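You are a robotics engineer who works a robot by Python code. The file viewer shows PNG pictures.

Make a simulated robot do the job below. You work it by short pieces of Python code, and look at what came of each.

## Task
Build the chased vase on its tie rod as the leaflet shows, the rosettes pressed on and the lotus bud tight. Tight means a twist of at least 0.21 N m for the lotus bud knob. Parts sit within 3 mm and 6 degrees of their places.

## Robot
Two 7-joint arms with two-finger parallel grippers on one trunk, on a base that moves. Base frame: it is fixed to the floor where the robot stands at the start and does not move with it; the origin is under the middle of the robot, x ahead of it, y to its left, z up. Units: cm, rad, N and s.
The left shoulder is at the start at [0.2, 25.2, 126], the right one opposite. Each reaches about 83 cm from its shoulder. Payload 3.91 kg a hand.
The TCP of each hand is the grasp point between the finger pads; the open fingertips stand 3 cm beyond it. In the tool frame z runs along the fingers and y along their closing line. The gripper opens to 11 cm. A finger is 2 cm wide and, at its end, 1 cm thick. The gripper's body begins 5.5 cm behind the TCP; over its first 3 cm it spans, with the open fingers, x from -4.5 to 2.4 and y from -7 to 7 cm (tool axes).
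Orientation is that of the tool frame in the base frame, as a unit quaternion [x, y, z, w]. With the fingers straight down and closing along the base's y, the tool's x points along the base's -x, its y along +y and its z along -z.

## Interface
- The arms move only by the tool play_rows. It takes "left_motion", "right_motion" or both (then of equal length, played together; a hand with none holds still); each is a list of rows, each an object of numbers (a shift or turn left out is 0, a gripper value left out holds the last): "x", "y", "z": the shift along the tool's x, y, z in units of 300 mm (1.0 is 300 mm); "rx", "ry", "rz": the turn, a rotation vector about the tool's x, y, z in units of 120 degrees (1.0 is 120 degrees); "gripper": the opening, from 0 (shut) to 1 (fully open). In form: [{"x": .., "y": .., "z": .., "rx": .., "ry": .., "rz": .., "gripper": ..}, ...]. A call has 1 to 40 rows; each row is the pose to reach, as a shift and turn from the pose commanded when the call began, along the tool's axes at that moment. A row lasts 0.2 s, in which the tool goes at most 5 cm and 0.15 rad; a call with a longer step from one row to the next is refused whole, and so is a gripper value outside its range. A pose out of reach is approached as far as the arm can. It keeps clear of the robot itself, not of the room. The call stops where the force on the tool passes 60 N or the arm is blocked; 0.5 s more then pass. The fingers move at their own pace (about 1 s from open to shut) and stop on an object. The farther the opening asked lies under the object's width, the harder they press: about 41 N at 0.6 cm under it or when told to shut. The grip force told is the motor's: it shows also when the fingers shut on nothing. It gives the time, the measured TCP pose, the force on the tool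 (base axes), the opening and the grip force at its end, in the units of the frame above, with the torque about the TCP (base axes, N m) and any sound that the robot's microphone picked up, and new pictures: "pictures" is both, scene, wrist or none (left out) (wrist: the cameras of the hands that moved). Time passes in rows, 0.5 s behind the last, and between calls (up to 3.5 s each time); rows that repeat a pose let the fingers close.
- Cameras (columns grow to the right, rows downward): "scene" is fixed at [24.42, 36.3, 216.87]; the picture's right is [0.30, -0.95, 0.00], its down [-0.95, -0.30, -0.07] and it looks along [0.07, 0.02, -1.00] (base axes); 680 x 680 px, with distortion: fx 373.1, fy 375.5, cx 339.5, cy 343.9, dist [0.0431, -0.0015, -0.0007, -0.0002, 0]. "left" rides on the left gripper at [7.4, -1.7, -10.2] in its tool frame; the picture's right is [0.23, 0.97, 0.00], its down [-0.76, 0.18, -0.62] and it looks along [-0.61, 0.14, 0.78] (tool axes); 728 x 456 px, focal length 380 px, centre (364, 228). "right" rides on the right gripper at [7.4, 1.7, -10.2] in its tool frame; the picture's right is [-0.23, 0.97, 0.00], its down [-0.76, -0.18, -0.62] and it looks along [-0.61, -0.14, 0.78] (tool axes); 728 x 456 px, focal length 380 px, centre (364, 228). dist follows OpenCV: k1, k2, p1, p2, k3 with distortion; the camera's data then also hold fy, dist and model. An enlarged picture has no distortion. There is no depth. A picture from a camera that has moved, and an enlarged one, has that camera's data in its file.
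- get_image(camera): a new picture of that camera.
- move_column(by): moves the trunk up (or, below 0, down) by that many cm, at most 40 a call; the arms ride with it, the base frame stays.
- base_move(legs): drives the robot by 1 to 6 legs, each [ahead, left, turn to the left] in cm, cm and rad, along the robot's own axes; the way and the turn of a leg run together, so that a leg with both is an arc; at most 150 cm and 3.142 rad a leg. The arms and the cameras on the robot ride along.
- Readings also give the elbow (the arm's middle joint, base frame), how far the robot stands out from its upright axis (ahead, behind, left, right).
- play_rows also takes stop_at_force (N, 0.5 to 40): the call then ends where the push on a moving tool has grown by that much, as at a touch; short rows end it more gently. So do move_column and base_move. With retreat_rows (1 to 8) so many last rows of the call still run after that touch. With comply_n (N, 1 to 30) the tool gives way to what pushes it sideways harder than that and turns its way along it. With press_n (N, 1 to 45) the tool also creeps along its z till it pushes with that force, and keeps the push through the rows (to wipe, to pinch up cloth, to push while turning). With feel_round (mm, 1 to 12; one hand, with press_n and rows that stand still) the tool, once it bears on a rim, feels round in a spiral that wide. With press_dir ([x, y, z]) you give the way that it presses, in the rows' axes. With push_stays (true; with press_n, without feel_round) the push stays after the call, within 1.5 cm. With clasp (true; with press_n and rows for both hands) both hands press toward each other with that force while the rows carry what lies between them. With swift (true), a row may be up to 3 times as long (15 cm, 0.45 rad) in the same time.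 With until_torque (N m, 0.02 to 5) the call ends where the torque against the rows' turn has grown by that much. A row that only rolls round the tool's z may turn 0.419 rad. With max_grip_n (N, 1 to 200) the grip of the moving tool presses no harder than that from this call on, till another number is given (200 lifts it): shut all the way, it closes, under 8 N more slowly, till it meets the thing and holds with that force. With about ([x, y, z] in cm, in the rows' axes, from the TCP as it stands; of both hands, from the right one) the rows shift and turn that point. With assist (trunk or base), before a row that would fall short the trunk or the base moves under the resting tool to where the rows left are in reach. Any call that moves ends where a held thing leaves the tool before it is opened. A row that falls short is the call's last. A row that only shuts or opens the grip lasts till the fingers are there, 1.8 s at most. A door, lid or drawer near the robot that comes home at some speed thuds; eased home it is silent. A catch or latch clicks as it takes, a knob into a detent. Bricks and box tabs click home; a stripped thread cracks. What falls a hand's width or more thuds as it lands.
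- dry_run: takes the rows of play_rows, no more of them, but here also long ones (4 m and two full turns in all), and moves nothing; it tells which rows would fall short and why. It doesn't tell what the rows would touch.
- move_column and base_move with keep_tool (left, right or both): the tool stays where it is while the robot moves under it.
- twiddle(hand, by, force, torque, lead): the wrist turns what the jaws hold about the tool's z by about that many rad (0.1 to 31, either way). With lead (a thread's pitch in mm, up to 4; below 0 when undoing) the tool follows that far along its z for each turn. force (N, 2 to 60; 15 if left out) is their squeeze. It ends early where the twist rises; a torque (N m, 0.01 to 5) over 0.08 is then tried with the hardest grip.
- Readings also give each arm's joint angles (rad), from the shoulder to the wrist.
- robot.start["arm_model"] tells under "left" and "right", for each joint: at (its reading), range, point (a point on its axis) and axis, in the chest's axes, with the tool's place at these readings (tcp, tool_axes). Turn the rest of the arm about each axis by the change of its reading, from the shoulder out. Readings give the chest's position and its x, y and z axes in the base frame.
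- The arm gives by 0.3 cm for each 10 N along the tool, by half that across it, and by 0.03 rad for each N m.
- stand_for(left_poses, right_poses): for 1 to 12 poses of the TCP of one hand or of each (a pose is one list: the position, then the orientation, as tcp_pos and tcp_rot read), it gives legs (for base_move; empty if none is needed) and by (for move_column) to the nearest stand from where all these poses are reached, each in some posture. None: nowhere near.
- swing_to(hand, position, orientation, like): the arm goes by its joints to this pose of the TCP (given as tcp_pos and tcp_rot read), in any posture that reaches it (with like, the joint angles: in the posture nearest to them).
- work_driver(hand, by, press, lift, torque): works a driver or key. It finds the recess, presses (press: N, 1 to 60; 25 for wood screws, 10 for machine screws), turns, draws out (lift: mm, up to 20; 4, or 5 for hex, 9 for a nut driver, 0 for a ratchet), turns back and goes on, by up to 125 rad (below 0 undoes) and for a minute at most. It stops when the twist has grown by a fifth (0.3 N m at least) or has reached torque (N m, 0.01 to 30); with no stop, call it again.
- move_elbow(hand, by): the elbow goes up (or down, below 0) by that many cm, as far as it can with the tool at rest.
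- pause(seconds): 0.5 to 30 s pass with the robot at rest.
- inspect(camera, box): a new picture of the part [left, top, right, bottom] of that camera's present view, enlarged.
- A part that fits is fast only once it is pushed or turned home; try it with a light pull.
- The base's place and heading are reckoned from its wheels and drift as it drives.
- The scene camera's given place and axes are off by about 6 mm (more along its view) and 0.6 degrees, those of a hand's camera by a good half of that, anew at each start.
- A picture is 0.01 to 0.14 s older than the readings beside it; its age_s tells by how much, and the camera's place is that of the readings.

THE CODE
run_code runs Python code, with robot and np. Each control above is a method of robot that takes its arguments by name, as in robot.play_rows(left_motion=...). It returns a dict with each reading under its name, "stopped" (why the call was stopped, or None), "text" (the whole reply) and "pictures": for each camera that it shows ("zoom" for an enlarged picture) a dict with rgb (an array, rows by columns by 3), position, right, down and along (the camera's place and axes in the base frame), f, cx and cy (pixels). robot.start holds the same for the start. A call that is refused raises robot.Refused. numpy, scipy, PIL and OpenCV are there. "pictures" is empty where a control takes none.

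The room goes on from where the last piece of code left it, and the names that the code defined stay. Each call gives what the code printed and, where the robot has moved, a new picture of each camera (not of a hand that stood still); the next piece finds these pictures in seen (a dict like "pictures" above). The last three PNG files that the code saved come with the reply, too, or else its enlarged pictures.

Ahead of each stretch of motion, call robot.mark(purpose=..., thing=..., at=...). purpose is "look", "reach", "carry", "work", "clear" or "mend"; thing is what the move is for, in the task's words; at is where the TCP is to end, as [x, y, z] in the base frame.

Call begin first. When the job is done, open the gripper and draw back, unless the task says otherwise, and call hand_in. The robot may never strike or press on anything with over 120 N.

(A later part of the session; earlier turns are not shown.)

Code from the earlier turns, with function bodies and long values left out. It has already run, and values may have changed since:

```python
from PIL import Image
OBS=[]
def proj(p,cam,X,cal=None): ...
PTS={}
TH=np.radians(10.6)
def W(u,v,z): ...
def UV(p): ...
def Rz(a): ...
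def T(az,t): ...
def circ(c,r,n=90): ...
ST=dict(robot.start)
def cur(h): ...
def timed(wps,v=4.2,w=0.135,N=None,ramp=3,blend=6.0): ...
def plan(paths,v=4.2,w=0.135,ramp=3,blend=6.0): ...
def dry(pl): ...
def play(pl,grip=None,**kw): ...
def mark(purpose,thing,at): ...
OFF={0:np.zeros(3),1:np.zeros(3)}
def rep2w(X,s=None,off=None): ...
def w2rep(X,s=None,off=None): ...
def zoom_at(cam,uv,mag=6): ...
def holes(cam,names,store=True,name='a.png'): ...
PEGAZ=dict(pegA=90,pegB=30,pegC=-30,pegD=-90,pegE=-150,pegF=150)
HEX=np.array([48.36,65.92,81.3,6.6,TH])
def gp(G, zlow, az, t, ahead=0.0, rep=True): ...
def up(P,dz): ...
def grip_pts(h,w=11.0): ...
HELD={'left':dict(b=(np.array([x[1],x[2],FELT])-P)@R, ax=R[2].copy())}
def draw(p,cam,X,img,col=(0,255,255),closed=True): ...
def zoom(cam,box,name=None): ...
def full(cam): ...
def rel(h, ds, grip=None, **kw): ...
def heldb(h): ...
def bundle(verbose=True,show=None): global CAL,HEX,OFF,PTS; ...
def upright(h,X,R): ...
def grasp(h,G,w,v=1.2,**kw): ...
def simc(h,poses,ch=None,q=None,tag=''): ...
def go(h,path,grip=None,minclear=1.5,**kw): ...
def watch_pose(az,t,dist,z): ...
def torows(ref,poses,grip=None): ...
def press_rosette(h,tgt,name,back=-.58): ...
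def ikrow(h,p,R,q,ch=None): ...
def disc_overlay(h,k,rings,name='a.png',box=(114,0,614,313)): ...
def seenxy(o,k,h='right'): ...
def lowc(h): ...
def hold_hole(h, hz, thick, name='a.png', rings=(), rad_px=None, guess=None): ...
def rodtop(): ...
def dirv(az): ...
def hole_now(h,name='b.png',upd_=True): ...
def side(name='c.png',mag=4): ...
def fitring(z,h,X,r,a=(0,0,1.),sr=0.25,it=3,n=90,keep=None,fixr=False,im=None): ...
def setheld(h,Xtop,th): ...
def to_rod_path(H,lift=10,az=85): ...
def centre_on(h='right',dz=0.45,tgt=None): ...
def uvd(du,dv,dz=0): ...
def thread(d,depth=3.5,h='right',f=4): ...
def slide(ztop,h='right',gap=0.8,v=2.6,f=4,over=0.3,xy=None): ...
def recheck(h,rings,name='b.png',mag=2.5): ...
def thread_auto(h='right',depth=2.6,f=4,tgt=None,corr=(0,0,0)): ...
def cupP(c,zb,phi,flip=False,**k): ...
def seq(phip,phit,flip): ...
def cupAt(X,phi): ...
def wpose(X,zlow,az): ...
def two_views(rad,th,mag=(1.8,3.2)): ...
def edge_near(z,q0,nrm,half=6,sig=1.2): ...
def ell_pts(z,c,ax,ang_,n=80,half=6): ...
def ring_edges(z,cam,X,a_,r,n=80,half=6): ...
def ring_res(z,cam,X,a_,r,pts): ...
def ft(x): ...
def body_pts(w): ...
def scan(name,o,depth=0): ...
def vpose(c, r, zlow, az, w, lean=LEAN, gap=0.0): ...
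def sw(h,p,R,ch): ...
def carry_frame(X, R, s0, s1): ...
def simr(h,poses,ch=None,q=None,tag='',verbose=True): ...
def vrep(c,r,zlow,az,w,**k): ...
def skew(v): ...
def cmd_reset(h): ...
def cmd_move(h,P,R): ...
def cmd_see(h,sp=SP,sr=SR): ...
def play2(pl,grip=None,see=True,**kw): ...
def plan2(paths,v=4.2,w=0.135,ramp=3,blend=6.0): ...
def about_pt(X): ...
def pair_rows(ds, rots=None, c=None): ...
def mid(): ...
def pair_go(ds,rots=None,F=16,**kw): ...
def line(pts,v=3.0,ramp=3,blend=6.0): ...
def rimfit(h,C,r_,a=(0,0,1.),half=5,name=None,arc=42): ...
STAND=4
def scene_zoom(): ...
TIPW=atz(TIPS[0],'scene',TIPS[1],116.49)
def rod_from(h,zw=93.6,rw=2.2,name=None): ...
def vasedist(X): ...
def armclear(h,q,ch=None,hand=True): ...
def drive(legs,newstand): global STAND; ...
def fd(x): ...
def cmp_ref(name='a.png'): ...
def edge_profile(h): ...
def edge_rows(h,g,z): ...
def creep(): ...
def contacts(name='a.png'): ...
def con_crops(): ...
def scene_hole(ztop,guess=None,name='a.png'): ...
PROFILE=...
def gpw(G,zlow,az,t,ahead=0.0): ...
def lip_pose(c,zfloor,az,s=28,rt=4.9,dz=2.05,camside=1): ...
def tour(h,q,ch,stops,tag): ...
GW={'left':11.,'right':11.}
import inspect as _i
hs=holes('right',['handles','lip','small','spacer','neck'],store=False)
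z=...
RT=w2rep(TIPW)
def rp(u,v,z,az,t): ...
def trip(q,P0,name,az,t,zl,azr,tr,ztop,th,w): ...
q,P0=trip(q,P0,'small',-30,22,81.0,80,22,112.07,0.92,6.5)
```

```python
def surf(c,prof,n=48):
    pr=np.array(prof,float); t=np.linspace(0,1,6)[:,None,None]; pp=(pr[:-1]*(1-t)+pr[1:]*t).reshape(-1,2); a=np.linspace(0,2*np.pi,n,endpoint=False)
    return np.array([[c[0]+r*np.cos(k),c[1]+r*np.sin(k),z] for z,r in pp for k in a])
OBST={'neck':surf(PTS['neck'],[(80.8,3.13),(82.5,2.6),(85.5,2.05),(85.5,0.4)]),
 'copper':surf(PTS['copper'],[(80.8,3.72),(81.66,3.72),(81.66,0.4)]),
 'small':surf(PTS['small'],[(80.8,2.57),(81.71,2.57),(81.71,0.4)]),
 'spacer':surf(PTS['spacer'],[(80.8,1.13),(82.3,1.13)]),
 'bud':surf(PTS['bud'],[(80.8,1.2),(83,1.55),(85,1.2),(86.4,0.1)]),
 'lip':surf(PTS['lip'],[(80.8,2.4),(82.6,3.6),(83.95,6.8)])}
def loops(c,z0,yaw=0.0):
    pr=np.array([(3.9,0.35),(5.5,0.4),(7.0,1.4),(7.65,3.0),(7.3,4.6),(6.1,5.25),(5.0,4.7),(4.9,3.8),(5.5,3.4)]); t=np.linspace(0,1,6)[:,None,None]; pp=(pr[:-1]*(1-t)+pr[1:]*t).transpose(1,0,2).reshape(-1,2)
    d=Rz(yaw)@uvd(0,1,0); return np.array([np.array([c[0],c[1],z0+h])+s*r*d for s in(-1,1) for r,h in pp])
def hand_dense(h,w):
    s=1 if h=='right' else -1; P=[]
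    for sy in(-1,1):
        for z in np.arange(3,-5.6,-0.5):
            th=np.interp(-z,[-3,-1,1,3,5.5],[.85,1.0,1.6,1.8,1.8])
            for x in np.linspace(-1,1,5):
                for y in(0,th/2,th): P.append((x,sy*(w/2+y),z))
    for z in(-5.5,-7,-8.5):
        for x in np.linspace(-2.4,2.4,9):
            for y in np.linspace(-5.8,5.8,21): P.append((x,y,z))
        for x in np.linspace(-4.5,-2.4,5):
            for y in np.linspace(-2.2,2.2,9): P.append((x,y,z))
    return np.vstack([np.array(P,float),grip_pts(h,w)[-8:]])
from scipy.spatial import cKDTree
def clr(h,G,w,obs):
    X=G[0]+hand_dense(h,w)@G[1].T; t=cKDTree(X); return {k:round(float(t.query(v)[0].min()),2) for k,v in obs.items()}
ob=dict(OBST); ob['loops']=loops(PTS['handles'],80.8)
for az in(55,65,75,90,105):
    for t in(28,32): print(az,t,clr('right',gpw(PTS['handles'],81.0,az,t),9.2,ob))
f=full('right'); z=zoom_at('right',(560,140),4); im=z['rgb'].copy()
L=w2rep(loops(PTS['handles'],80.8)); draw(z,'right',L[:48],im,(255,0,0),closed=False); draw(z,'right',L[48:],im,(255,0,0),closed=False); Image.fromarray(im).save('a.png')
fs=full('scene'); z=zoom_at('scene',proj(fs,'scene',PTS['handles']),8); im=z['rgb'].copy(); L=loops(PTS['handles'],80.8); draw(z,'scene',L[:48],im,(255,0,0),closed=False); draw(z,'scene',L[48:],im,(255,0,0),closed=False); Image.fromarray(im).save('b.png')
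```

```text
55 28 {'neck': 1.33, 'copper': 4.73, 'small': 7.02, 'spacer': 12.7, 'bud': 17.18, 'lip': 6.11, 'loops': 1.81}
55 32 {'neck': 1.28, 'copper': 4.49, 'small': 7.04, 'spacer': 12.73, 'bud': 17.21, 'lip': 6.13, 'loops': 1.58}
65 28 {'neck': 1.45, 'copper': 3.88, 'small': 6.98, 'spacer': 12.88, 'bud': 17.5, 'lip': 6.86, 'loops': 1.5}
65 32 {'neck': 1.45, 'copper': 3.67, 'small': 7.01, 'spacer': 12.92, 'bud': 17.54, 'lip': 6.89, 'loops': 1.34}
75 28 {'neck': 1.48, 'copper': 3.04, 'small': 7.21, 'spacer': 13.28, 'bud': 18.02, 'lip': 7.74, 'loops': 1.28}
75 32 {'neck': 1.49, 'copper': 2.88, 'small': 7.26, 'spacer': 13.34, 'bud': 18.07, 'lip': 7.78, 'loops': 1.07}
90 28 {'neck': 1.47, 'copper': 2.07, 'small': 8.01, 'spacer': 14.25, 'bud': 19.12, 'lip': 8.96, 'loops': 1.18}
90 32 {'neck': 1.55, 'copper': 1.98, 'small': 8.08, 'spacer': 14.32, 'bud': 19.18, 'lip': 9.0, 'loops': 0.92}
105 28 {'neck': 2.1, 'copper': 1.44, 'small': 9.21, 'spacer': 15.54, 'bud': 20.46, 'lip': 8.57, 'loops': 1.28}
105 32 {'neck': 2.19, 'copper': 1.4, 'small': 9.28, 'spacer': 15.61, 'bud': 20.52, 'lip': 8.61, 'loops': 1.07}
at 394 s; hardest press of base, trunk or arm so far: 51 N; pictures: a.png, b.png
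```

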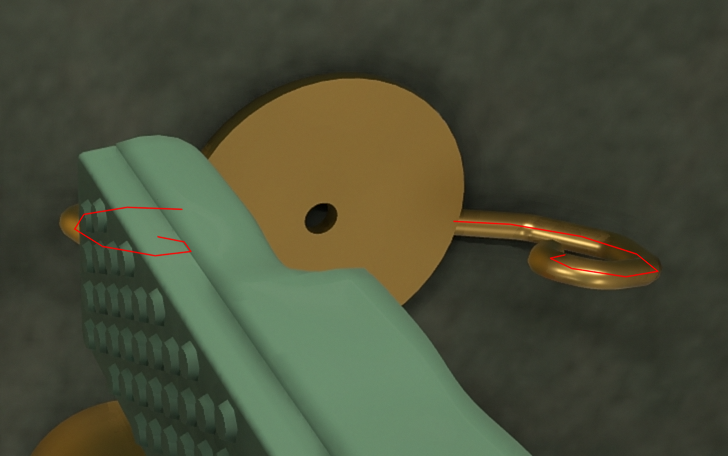

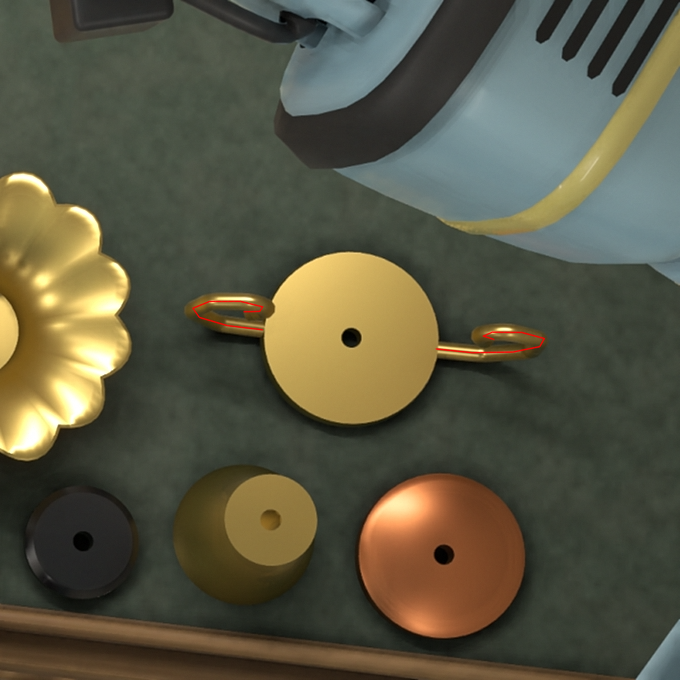

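```python
def pathclr(h,ps,w,obs):
    out={}
    for p,R in ps:
        c=clr(h,(rep2w(p),Rz(OFF[STAND][2])@R),w,obs)
        for k,v in c.items(): out[k]=min(out.get(k,99),v)
    return out
G=gp(PTS['handles'],81.0,65,30)
path=[(G[0]+uvd(1,2,12),G[1]),up(G,3.5)]
pl=plan({'right':path}); print(len(pl['right']),pathclr('right',pl['right'],9.3,ob)); simr('right',pl['right'])
mark('reach','handles',G[0])
r=go('right',path,pictures='wrist')
```

```text
13 {'neck': 2.26, 'copper': 5.54, 'small': 7.91, 'spacer': 13.25, 'bud': 17.63, 'lip': 6.76, 'loops': 3.71}
 right R err 0.01 clear 27.7 margin 0.38 q [ 1.62  1.48 -1.76  1.85 -1.34  0.7  -0.77] elbow [ 34.04 -25.36 117.86] min v -25.6
 right err 0.01 clear 27.7 end 47.8 margin 0.38 q [ 1.6   1.48 -1.74  1.85 -1.34  0.7  -0.77] elbow [ 34.01 -25.37 117.8 ] min v -25.6 min z 120.3
every row is in reach
t 397.2 stopped: None
  right uvz [62.12 -3.04 87.63] F [0.0, 0.6, 0.1] M [0.0, 0.02, 0.01] w 9.3 g 0.0 elbow [ 33.9  -25.39 117.55] q [1.52, 1.477, -1.653, 1.852, -1.361, 0.703, -0.763]
  > right joints allow a turn about the tool's z of: [3.665, -2.094]
  > hardest press of base, trunk or arm so far: 51 N
  > stops so far: 3
at 397 s; hardest press of base, trunk or arm so far: 51 N; pictures: scene, right
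```

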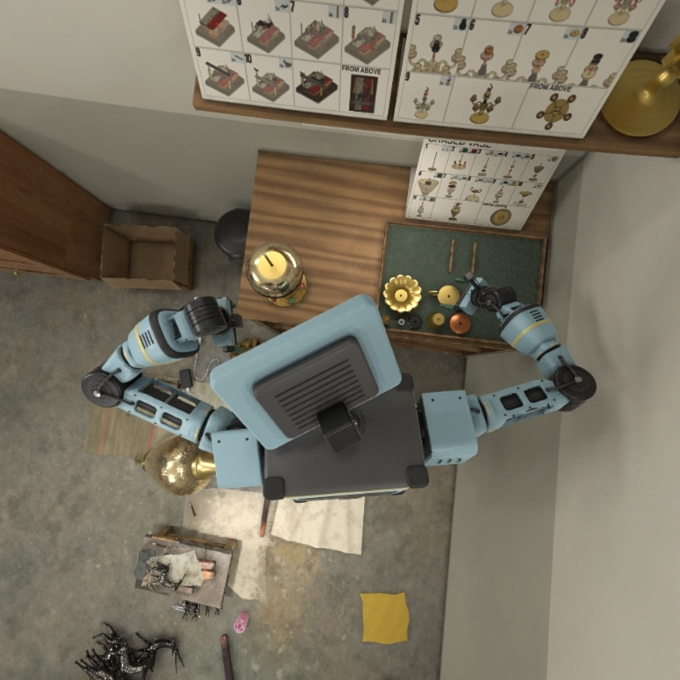

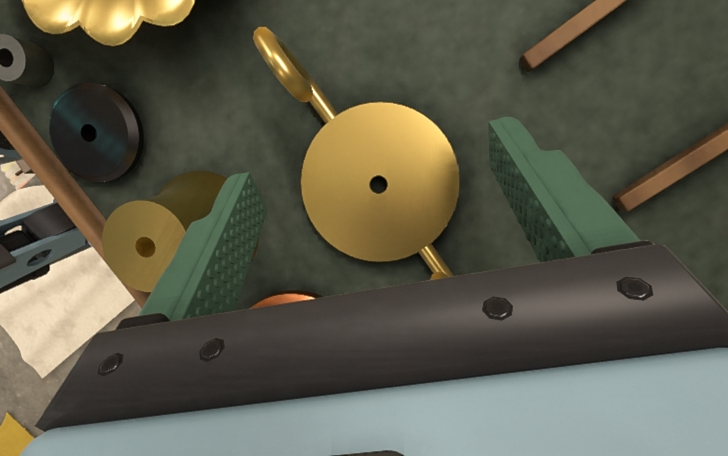

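```python
h='right'; X0=w2rep(PTS['handles']); f=full(h); z=zoom_at(h,proj(f,h,X0),1.6); im=z['rgb'].copy()
Xh,r1,q1=fitring(z,h,X0,0.44,sr=0.25,im=im); Xo,r2,q2=fitring(z,h,X0,3.94,sr=0.3,im=im)
print(UV(X0),UV(Xh),r1,q1,UV(Xo),r2,q2)
L=w2rep(loops(rep2w(Xh),80.8)); draw(z,h,L[:48],im,(255,0,0),closed=False); draw(z,h,L[48:],im,(255,0,0),closed=False)
Image.fromarray(im).save('a.png')
hs=holes('right',['handles','small','spacer','neck'],store=False,name='b.png')
```

```text
[62.16 -2.42 81.48] [62.39 -2.35 81.48] 0.4348208762963666 0.9222222222222223 [62.4  -2.34 81.48] 3.9126400283000073 0.9444444444444444
spacer out
at 397 s; hardest press of base, trunk or arm so far: 51 N; pictures: a.png, b.png
```

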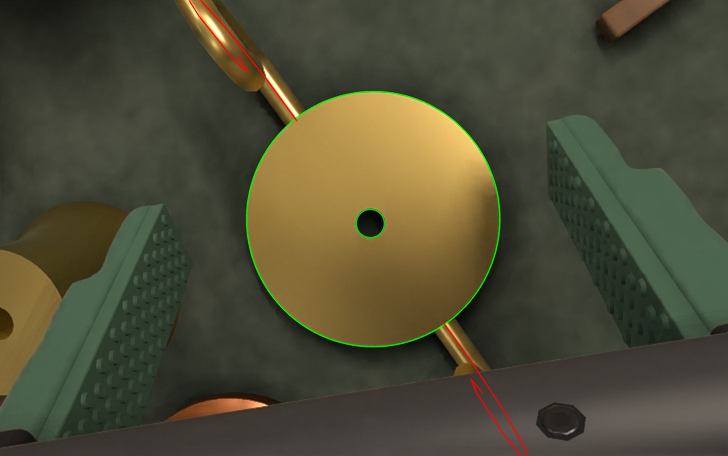

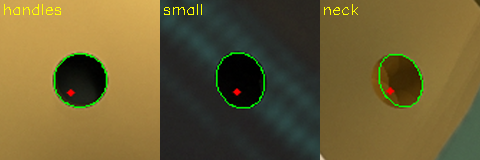

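```python
for n in('handles','small'): OBS.append(('right',hs[n][0],n,hs[n][1],1.5))
bundle(show=['rodtop']); RT=w2rep(TIPW); print('RT',UV(RT))
X=(Xh+Xo)/2; G=gp(rep2w(X),81.0,65,30)
r=grasp('right',G,9.2,pictures='wrist'); print(lowc('right'))
```

```text
scene [-0.02 -0.16  1.67] [-0.11 -0.56  0.23] sd [0.21 0.23 0.11] [0.09 0.09 0.1 ]
left [-0.17 -0.08  0.27] [-0.16  0.2   0.15] sd [0.03 0.03 0.04] [0.09 0.08 0.07]
right [-0.26  0.05 -0.13] [-0.05  0.17  0.03] sd [0.03 0.03 0.04] [0.08 0.07 0.06]
off {0: ([0.0, 0.0], 0.0), 1: ([-0.25, -0.13], 0.0), 2: ([-0.09, -0.55], -0.28), 3: ([-0.13, -0.17], -0.08), 4: ([-0.0, -0.0], 0.0), 5: ([-0.19, -0.49], -0.39), 6: ([0.0, -0.0], 0.0), 7: ([-0.1, -1.15], -0.89)} hex [59.73 55.94 81.82] 6.578 10.68
rodtop [ 59.7   55.99 116.54] [0.14 0.11 0.09]
rms 0.25 pose rms 0.04 []
RT [ 59.17  57.   116.49]
t 399.5 stopped: None
  right uvz [62.24 -2.92 84.24] F [0.5, -0.4, 0.1] M [-0.02, 0.03, 0.02] w 7.65 g 40.3 elbow [ 35.43 -25.11 116.99] q [1.524, 1.414, -1.752, 1.78, -1.328, 0.627, -0.822]
  > right joints allow a turn about the tool's z of: [3.84, -2.094]
  > hardest press of base, trunk or arm so far: 51 N
  > stops so far: 3
  off [0.1  0.01 0.14] 0.3
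81.13954631236203
at 400 s; hardest press of base, trunk or arm so far: 51 N; pictures: scene, right
```

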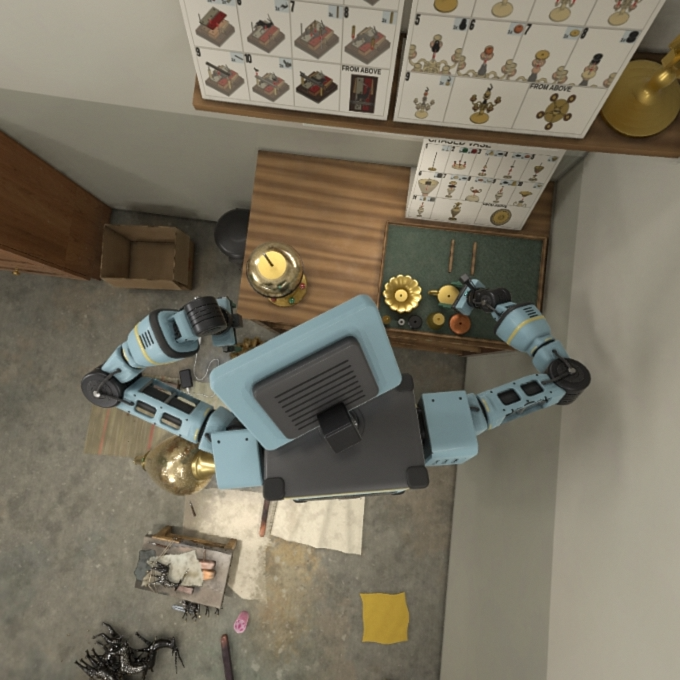

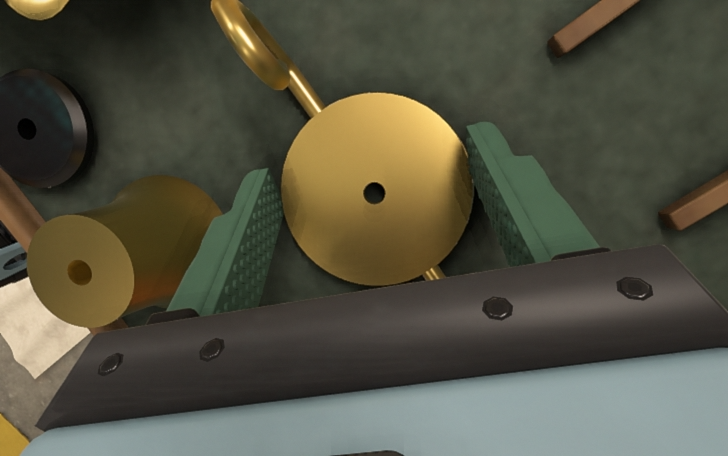

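```python
f=full(h); z=zoom_at(h,proj(f,h,X),1.6); im=z['rgb'].copy()
Xh,r1,q1=fitring(z,h,X,0.44,sr=0.2,im=im); Xo,r2,q2=fitring(z,h,X,3.92,sr=0.15,im=im)
print(UV(X),UV(Xh),r1,q1,UV(Xo),r2,q2)
setheld(h,Xh,0.68); GW[h]=7.65
P=cur(h); Hh=upright(h,RT+[0,0,1.4],P[1])
path=[up(P,7),(P[0]+uvd(1,8,21),P[1]),(Hh[0]+uvd(0,-16,0.5),Hh[1]),Hh]
pl=plan({h:path}); print(len(pl[h])); simr(h,pl[h])
for p,R in pl[h]: print(UV(p+R@HELD[h]['b']).round(1),end=' ')
dry(pl)
```

```text
[62.4  -2.35 81.48] [62.43 -2.43 81.48] 0.4416469622793151 1.0 [62.44 -2.43 81.48] 3.9140722203784866 0.8555555555555555
held [-1.26 -0.01  3.24] [ 0.5  -0.   -0.87]
22
 right R err 0.01 clear 3.3 margin 0.3 q [ 2.22 -0.1  -1.45  1.16 -1.5   1.29  0.37] elbow [ 50.69  18.15 130.84] min v -25.7
[62.4 -2.4 81.5] [62.4 -2.4 83.5] [62.5 -2.1 86.9] [62.7 -0.7 90.7] [62.9  1.3 94.3] [63.1  3.4 97.8] [ 63.2   6.  101. ] [ 63.    9.2 103.4] [ 62.6  12.9 105.2] [ 62.1  16.6 106.9] [ 61.7  20.2 108.7] [ 61.2  23.9 110.4] [ 60.8  27.6 112.1] [ 60.3  31.3 113.8] [ 59.9  35.  115.6] [ 59.5  38.7 117.1] [ 59.3  42.7 118. ] [ 59.2  46.8 118.2] [ 59.2  50.9 118.1] [ 59.2  54.3 118. ] [ 59.2  56.3 117.9] [ 59.2  57.  117.9] every row is in reach
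at 400 s; hardest press of base, trunk or arm so far: 51 N; pictures: scene, 936_zoom.png
```

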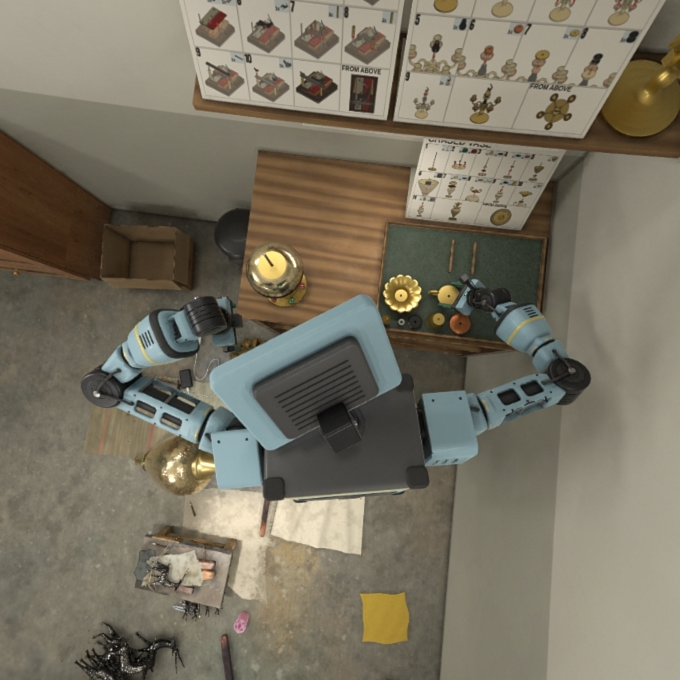

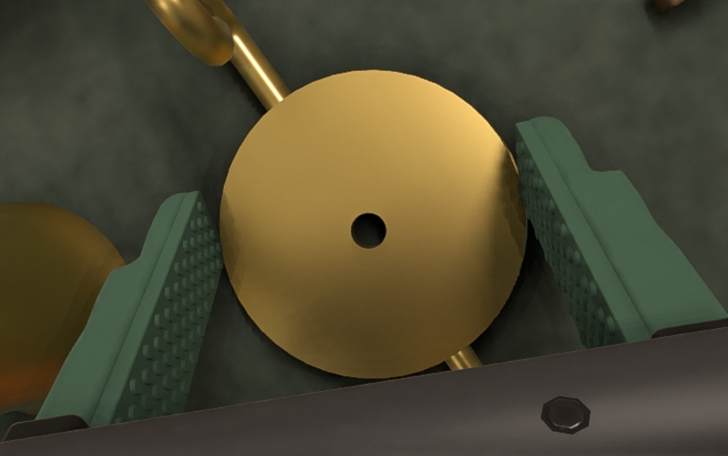

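```python
mark('carry','handles',upright(h,RT*[1,1,0]+[0,0,105.8],P[1])[0])
r=rel(h,[[0,0,0.4],[0,0,1.2],[0,0,2.2]])
o=recheck(h,[(0.68,0.44),(0.68,3.915)],mag=1.6)
```

```text
t 400.5 stopped: None
  right uvz [62.05 -2.97 86.37] F [-0.5, 1.2, -2.5] M [0.0, 0.02, 0.02] w 7.65 g 40.9 elbow [ 34.91 -25.14 117.41] q [1.552, 1.45, -1.723, 1.824, -1.346, 0.679, -0.785]
  > right joints allow a turn about the tool's z of: [3.665, -2.094]
  > hardest press of base, trunk or arm so far: 51 N
  > stops so far: 3
ring 0.68 0.44 moved [0.05 0.   0.  ] 0.406 0.78
ring 0.68 3.915 moved [0.01 0.   0.  ] 3.915 0.89
off [  3.08 -59.48 -33.56] tilt 0.0
at 400 s; hardest press of base, trunk or arm so far: 51 N; pictures: scene, right, b.png
```

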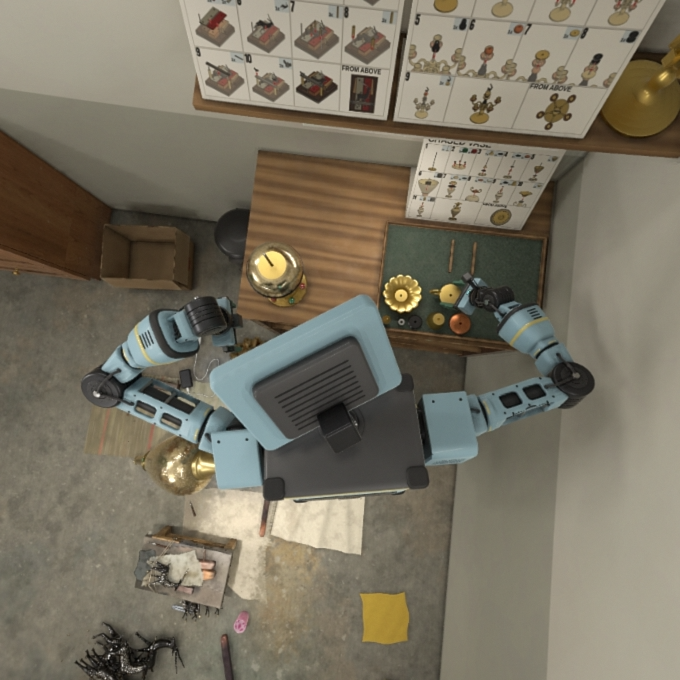

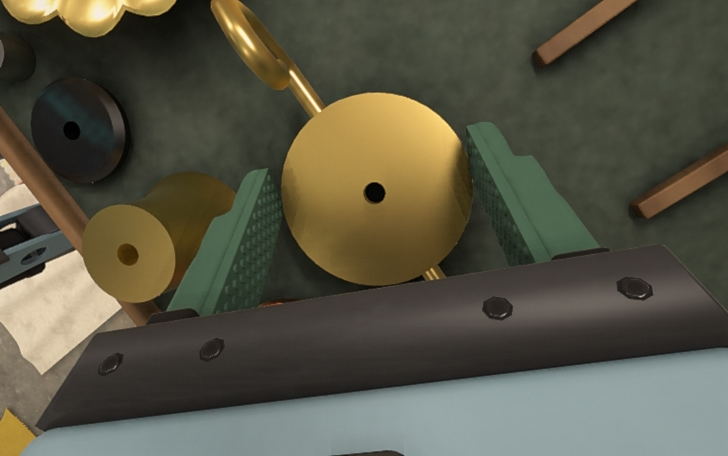

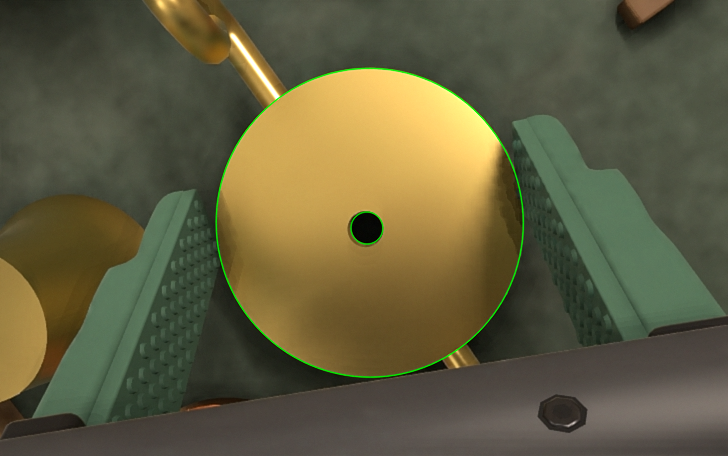

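```python
P=cur(h); dd=Rz(np.radians(65)+TH)@[1.,0,0]
Hh=upright(h,RT+[0,0,1.5]-dd*6.3,P[1])
path=[up(P,5),(P[0]+uvd(0,8,19),P[1]),(Hh[0]-dd*10+[0,0,0.3],Hh[1]),Hh]
r=go(h,path,pictures='wrist')
f=full(h); z=zoom_at(h,proj(f,h,RT),5); im=z['rgb'].copy(); draw(z,h,circ(RT,0.3),im,(255,0,0)); Image.fromarray(im).save('a.png'); print(proj(z,h,RT))
```

```text
right err 0.01 clear 5.9 end 5.9 margin 0.3 q [ 2.22  0.09 -1.42  1.49 -1.52  1.31  0.52] elbow [ 52.55  12.09 131.04] min v -25.8 min z 121.4
every row is in reach
t 404.8 stopped: None
  right uvz [ 56.37  50.73 121.5 ] F [-0.4, -0.1, -1.4] M [-0.05, 0.01, 0.0] w 7.65 g 41.4 elbow [ 52.71  11.63 131.04] q [2.248, 0.094, -1.433, 1.496, -1.504, 1.297, 0.525]
  > right joints allow a turn about the tool's z of: [2.443, -3.491]
  > hardest press of base, trunk or arm so far: 51 N
  > stops so far: 3
[367.92 230.56]
at 405 s; hardest press of base, trunk or arm so far: 51 N; pictures: scene, right, a.png
```

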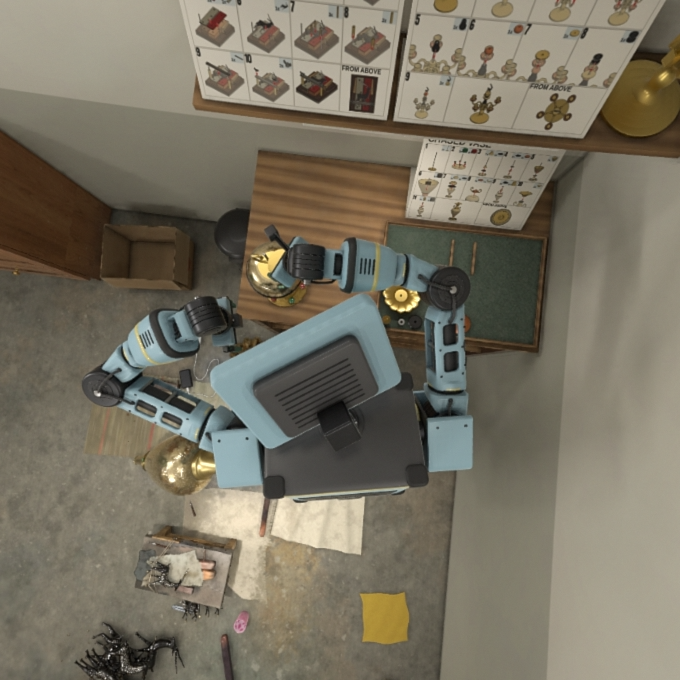

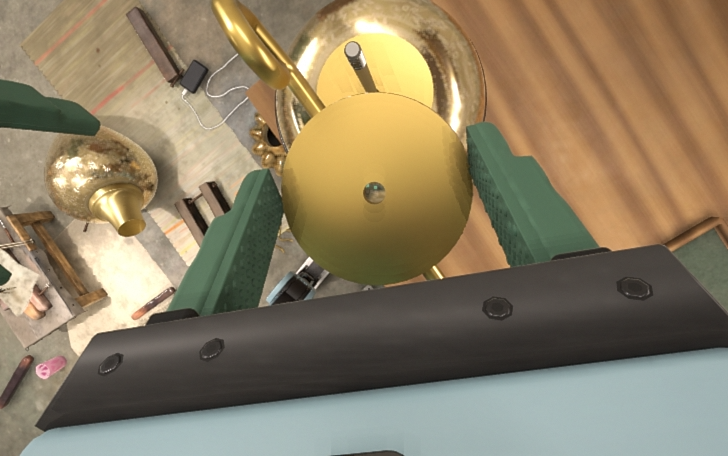

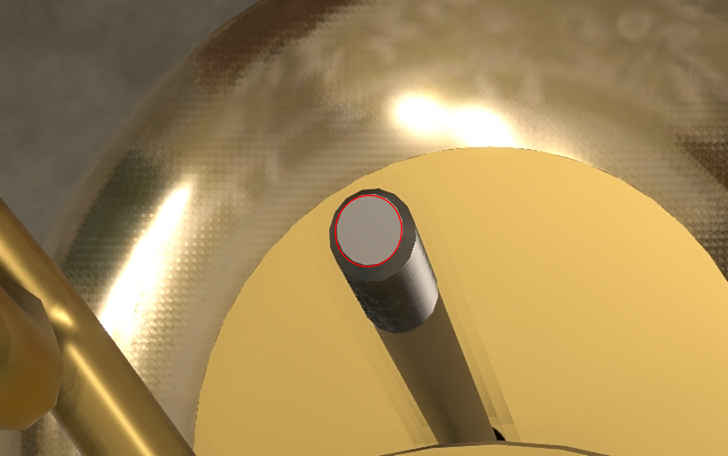

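```python
Xt,r_,q_=fitring(z,h,RT,0.29,sr=0.06); print(UV(Xt),UV(RT),r_,q_); RT=Xt.copy()
P=cur(h); Hh=upright(h,RT+[0,0,0.7],P[1]); 
pl=plan({h:[up(Hh,0.6),Hh]},v=2.0,ramp=2,blend=1.5); pl[h]+=[Hh]
for p,R in pl[h]: print(UV(p+R@HELD[h]['b']-RT).round(1),end=' ')
r=play(pl)
o=recheck(h,[(0.68,3.915)],mag=1.6)
f=full(h); z=zoom_at(h,proj(f,h,RT),6); im=np.clip(z['rgb']*1.4,0,255).astype(np.uint8); draw(z,h,circ(RT,0.29),im,(255,0,0)); Image.fromarray(im).save('a.png')
```

```text
[ 59.19  57.03 116.49] [ 59.17  57.   116.49] 0.3192438136524905 0.7777777777777778
[-2.4 -5.4  1.6] [-1.9 -4.2  1.5] [-1.2 -2.7  1.4] [-0.5 -1.2  1.4] [-0.  -0.1  1.1] [0.  0.  0.7] [0.  0.  0.7] t 406.5 stopped: None
  right uvz [ 59.02  56.5  120.36] F [-0.4, -0.2, -2.1] M [-0.02, 0.0, 0.01] w 7.63 g 39.1 elbow [ 50.97  18.33 130.16] q [2.222, -0.103, -1.45, 1.166, -1.506, 1.286, 0.377]
  > right joints allow a turn about the tool's z of: [2.618, -3.316]
  > hardest press of base, trunk or arm so far: 51 N
  > stops so far: 3
ring 0.68 3.915 moved [-0.03 -0.07  0.  ] 3.893 0.76
off [ 0.03 -0.07  0.43] tilt 0.33
at 406 s; hardest press of base, trunk or arm so far: 51 N; pictures: scene, right, b.png, a.png
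```

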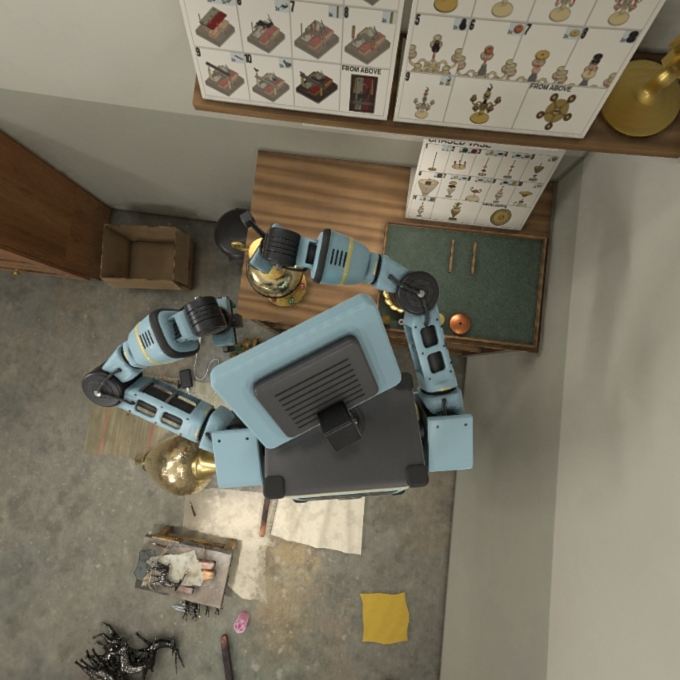

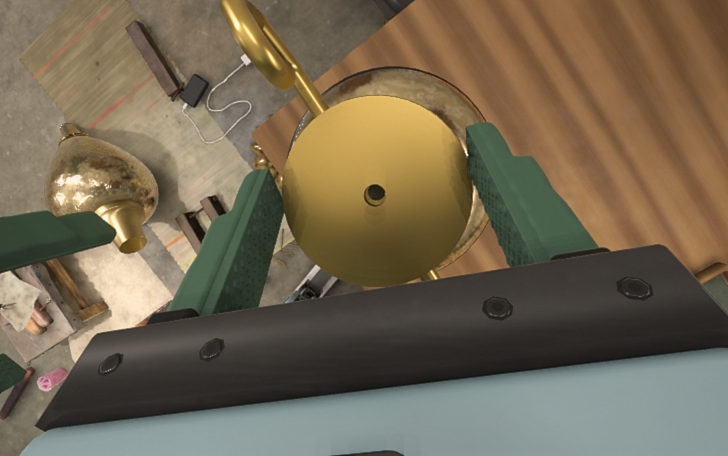

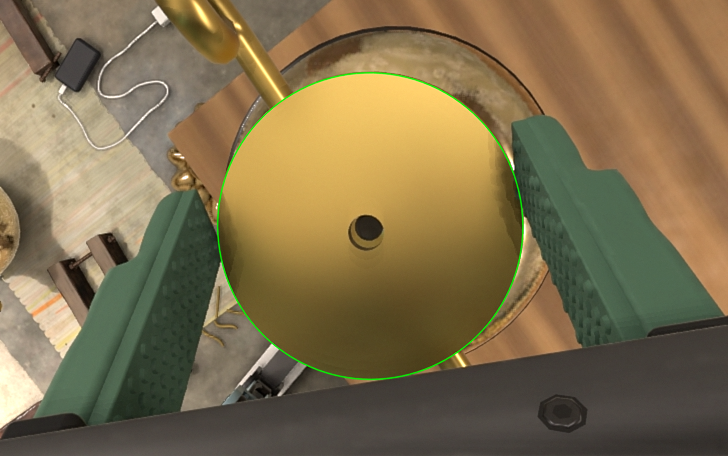

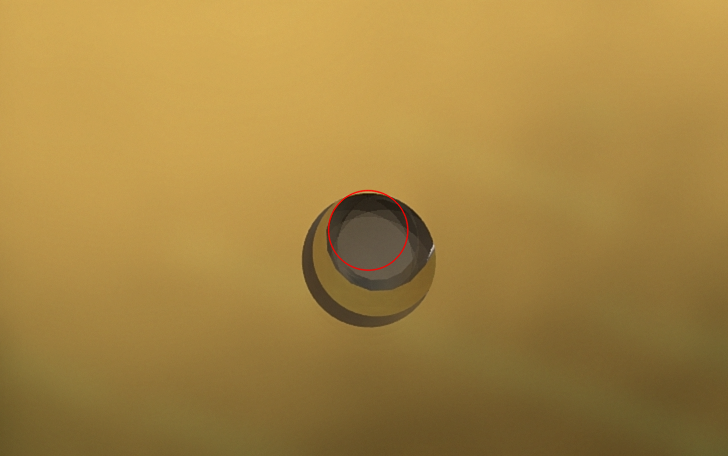

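```python
HELD[h]['b']=HELD[h]['b']+cur(h)[1].T@o[0]
r=thread(uvd(0.04,0.09),depth=2.9,f=4); print(UV(heldb(h)-RT))
o=recheck(h,[(0.68,3.915)],mag=1.3)
```

```text
t 408.5 stopped: None
  right uvz [ 58.99  56.76 117.82] F [-0.4, -0.6, -2.1] M [-0.02, 0.01, 0.02] w 7.63 g 39.7 elbow [ 51.44  17.93 128.67] q [2.182, -0.093, -1.48, 1.208, -1.541, 1.246, 0.403]
  > right joints allow a turn about the tool's z of: [2.618, -3.316]
  > hardest press of base, trunk or arm so far: 51 N
  > stops so far: 3
[-0.04  0.12 -2.11]
ring 0.68 3.915 moved [-0.01  0.   -0.  ] 3.894 0.69
off [-0.04  0.12 -2.11] tilt 0.27
at 409 s; hardest press of base, trunk or arm so far: 51 N; pictures: scene, right, b.png
```

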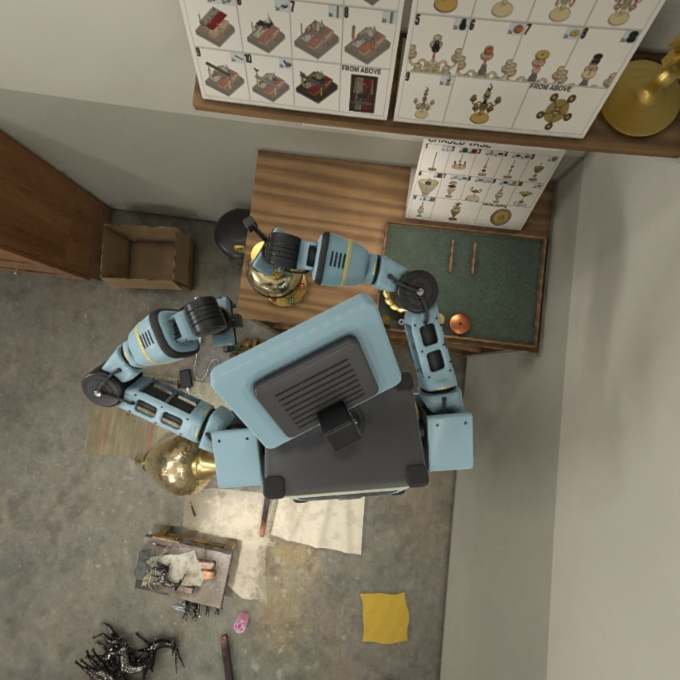

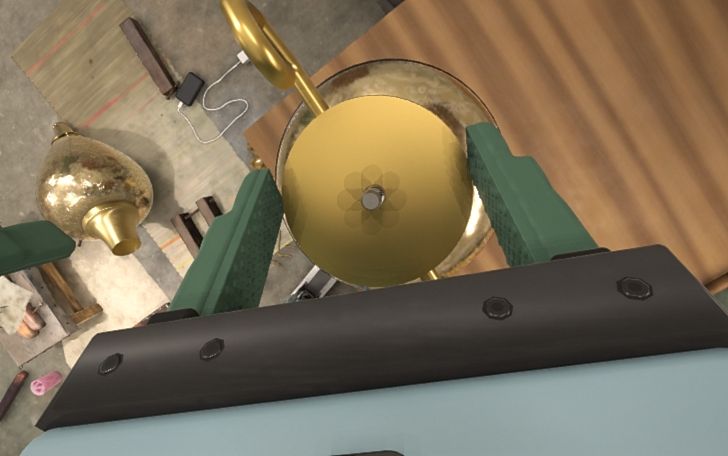

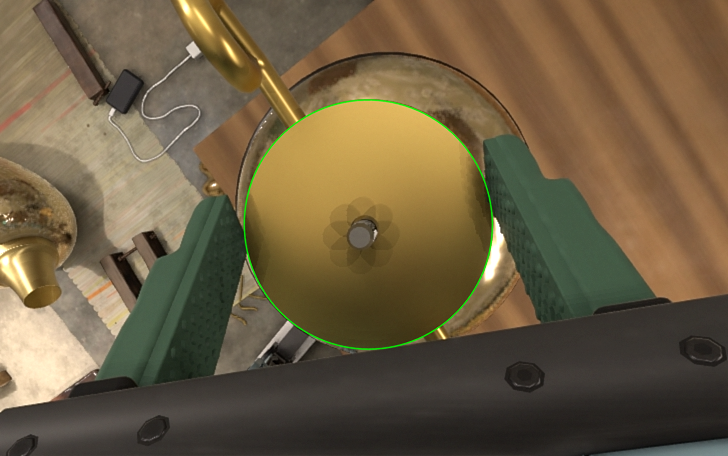

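```python
print(np.degrees(TH),PEGAZ,np.degrees(HEX[4]))
for k in PEGAZ: d=UV(PTS[k]-np.r_[HEX[:2],0]); print(k,round(np.degrees(np.arctan2(d[1],d[0])),1),end='; ')
f=full(h); B=heldb(h); z=zoom_at(h,proj(f,h,B),1.7); im=np.clip(z['rgb']*1.2,0,255).astype(np.uint8)
for yaw,col in((0,(255,0,0)),(-3,(0,255,255))):
    L=w2rep(loops(rep2w(B),B[2],np.radians(yaw))); draw(z,h,L[:48],im,col,closed=False); draw(z,h,L[48:],im,col,closed=False)
Image.fromarray(im).resize((1456,912),Image.BICUBIC).save('a.png')
```

```text
10.600000000000001 {'pegA': 90, 'pegB': 30, 'pegC': -30, 'pegD': -90, 'pegE': -150, 'pegF': 150} 10.684049581492262
pegA 90.1; pegB 30.1; pegC -29.9; pegD -89.9; pegE -149.9; pegF 150.0;
at 409 s; hardest press of base, trunk or arm so far: 51 N; pictures: a.png
```

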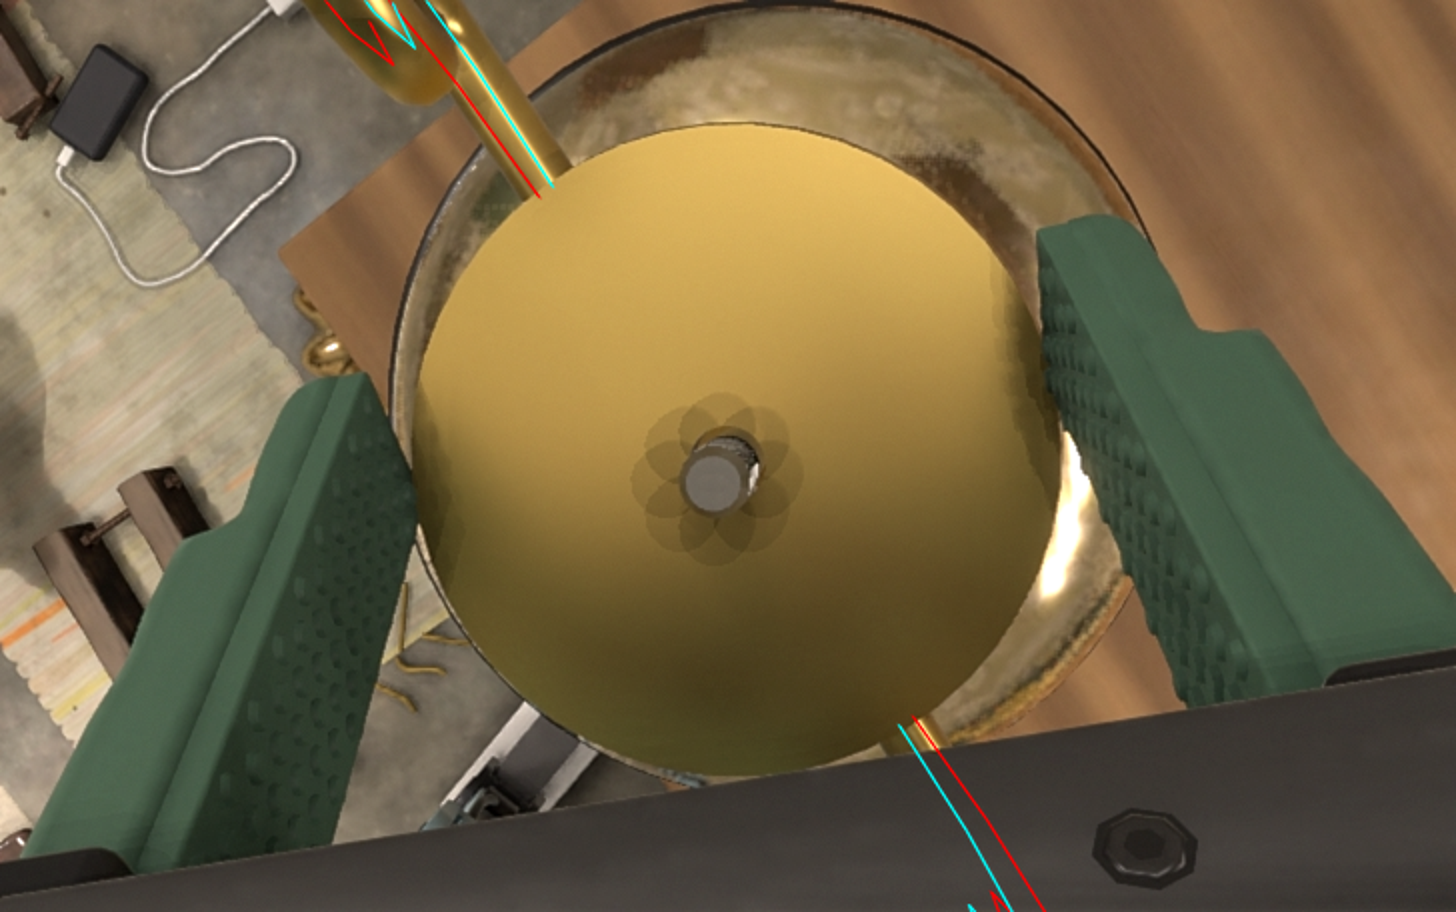

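```python
def slide2(ztop,h='right',yaw=0.0,gap=0.8,v=2.6,f=4,over=0.3,xy=None):
    P,R=cur(h); xy=RT if xy is None else xy
    G=upright(h,xy*[1,1,0]+[0,0,ztop+gap],Rz(np.radians(yaw))@R)
    pl=plan({h:[G]},v=v,ramp=3); simc(h,pl[h]); d=dry(pl); assert 'every row' in d['text']
    r=play(pl); print(UV(heldb(h)))
    if r['stopped']: return r
    dz=heldb(h)[2]-ztop+over; n=max(2,int(np.ceil(dz/0.3)))
    r=rel(h,[[0,0,-dz*(i+1)/n] for i in range(n)],stop_at_force=f); print(UV(heldb(h))); return r
r=slide2(105.8,h,yaw=2.0,v=2.0,xy=RT+uvd(0,-0.03))
o=recheck(h,[(0.68,3.915)],mag=1.3)
```

```text
right err 0.0 clear -1.4 end -1.4 margin 0.31 q [ 2.07 -0.06 -1.56  1.31 -1.63  1.13  0.43] elbow [ 52.76  17.13 124.92] min v 17.1 min z 124.9
every row is in reach
t 410.3 stopped: None
  right uvz [ 59.22  56.51 109.89] F [-0.4, 2.2, -0.6] M [0.02, 0.03, 0.0] w 7.63 g 39.9 elbow [ 52.51  16.91 124.56] q [2.059, -0.056, -1.562, 1.304, -1.635, 1.131, 0.435]
  > right joints allow a turn about the tool's z of: [2.618, -3.316]
  > hardest press of base, trunk or arm so far: 51 N
  > stops so far: 3
[ 59.35  56.93 106.45]
t 411.8 stopped: stopped in row 4 (right hand): the force on the tool changed by as much as was asked; the commanded pose now lies on the row's line, as far along as the tool got
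  right uvz [ 59.19  56.53 109.38] F [-0.7, 2.5, -2.4] M [0.04, -0.03, 0.01] w 7.63 g 40.0 elbow [ 52.77  17.1  124.53] q [2.053, -0.056, -1.567, 1.307, -1.642, 1.126, 0.438]
  > right joints allow a turn about the tool's z of: [2.618, -3.316]
  > hardest press of base, trunk or arm so far: 51 N
  > stops so far: 3
  > stopped in row 4 (right hand): the force on the tool changed by as much as was asked; the commanded pose now lies on the row's line, as far along as the tool got
[ 59.32  56.94 105.94]
ring 0.68 3.915 moved [-0.02 -0.02  0.  ] 3.915 0.56
off [  0.13  -0.09 -10.55] tilt 0.38
at 412 s; hardest press of base, trunk or arm so far: 51 N; pictures: scene, right, b.png
```

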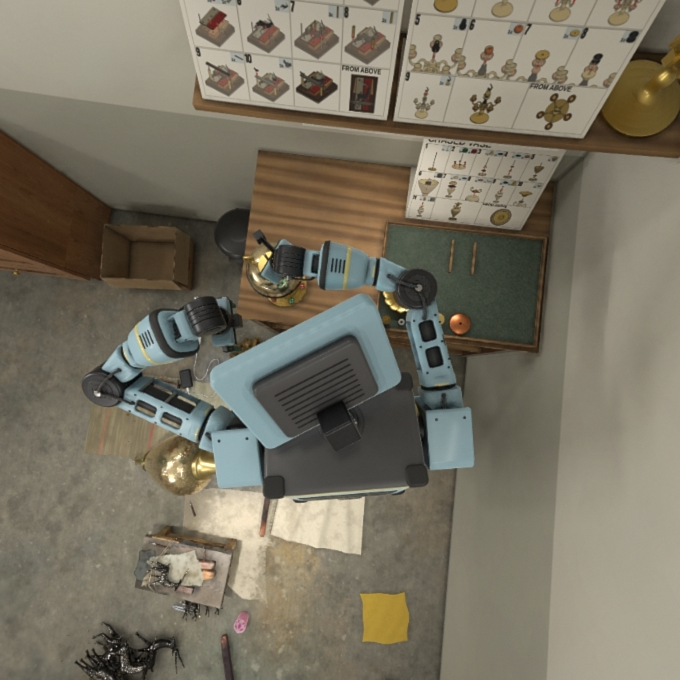

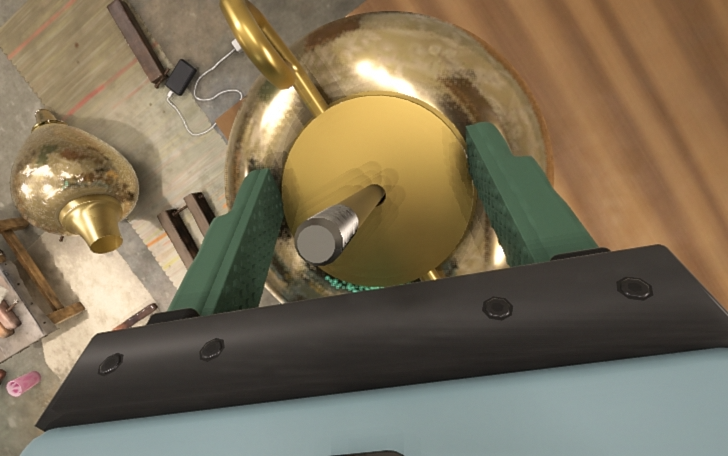

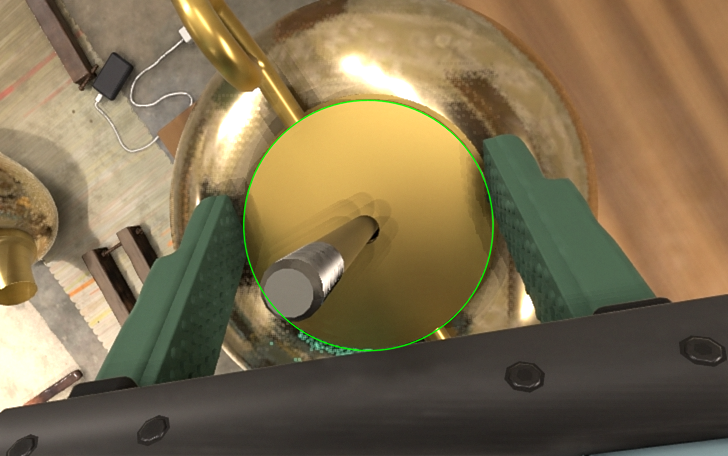

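```python
rim=np.array([W(u,v,z) for u in(48.3,47.8,47.3) for v in np.arange(-35,21,0.25) for z in(80.8,81.3,81.85)]+[W(u,v,z) for v in(20.85,21.35,21.85) for u in np.arange(47.3,70,0.25) for z in(80.8,81.3,81.85)])
OBST['rim']=rim
ob={k:v for k,v in OBST.items() if k in('neck','rim','small','lip')}
P=cur(h); back=[(P[0]-P[1][:,2]*9,P[1]),(P[0]+uvd(-1,-16,8),P[1])]
for az in(-45,-35,-25,25,35,45,135,145):
    G=gp(PTS['copper'],81.0,az,30); c=clr(h,gpw(PTS['copper'],81.0,az,30),8.5,ob); print(az,c)
    ps=timed([P]+back+[(G[0]+uvd(8,8,18),Rz(-OFF[STAND][2])@T(az+(10 if az<60 else -10),24)),up(G,7),G]); simr(h,ps,tag=f'   n={len(ps)}')
```

```text
-45 {'neck': 1.28, 'small': 8.17, 'lip': 9.84, 'rim': 0.36}
   n=27 right R err 0.01 clear -1.2 margin 0.09 q [ 1.71  1.41 -2.12  2.31 -2.63  1.35  2.21] elbow [ 35.73 -24.64 116.81] min v -25.7
-35 {'neck': 0.52, 'small': 8.14, 'lip': 10.17, 'rim': 0.88}
   n=25 right R err 0.01 clear -1.1 margin 0.06 q [ 1.69  1.47 -2.12  2.33 -2.71  1.25  2.05] elbow [ 33.84 -25.47 117.1 ] min v -26.4
-25 {'neck': 0.28, 'small': 7.94, 'lip': 10.53, 'rim': 1.52}
   n=24 right R err 0.01 clear -1.1 margin 0.05 q [ 1.68  1.54 -2.13  2.34 -2.77  1.14  1.88] elbow [ 31.91 -26.19 117.52] min v -27.0
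25 {'neck': 0.63, 'small': 8.1, 'lip': 11.96, 'rim': 1.52}
   n=24 right R err 0.01 clear -1.2 margin 0.18 q [ 1.75  1.76 -2.15  2.21 -2.4   0.5   0.62] elbow [ 24.85 -27.68 118.91] min v -27.8
35 {'neck': 1.07, 'small': 8.27, 'lip': 12.56, 'rim': 0.89}
   n=24 right R err 0.01 clear -1.2 margin 0.23 q [ 1.7   1.76 -2.09  2.16 -2.12  0.44  0.2 ] elbow [ 24.9  -27.69 119.24] min v -27.8
45 {'neck': 1.74, 'small': 8.67, 'lip': 13.27, 'rim': 0.37}
   n=24 right R err 0.01 clear -1.2 margin 0.29 q [ 1.65  1.75 -2.03  2.1  -1.78  0.43 -0.25] elbow [ 25.35 -27.65 119.47] min v -27.8
135 {'neck': 1.7, 'small': 9.17, 'lip': 11.32, 'rim': 0.16}
   n=24 right R err 0.01 clear -1.2 margin 0.36 q [ 1.46  1.41 -1.65  1.66 -1.18  1.27 -2.09] elbow [ 35.66 -24.59 116.09] min v -25.4
145 {'neck': 1.05, 'small': 8.6, 'lip': 11.14, 'rim': 0.18}
   n=24 right R err 0.01 clear -1.2 margin 0.36 q [ 1.46  1.37 -1.63  1.65 -1.23  1.35 -2.2 ] elbow [ 36.78 -23.98 115.57] min v -24.8
at 412 s; hardest press of base, trunk or arm so far: 51 N; pictures: none, as the robot has not moved
```

```python
z=zoom('scene',[420,330,620,530]); Image.fromarray(z['rgb']).save('a.png')
z2=zoom('scene',[360,240,460,340]); im=z2['rgb'].copy(); el=rep2w(np.array(ST['right_elbow']))
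for rr in(6,7): draw(z2,'scene',circ(el,rr),im,(255,0,0))
Image.fromarray(im).save('b.png')
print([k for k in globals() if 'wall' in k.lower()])
im=z['rgb'].copy()
for v in(-38,-40):
    draw(z,'scene',np.array([W(u,v,0) for u in np.linspace(-60,60,20)]),im,(255,0,0),closed=False)
Image.fromarray(im).save('a.png')
```

```text
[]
at 412 s; hardest press of base, trunk or arm so far: 51 N; pictures: b.png, a.png
```

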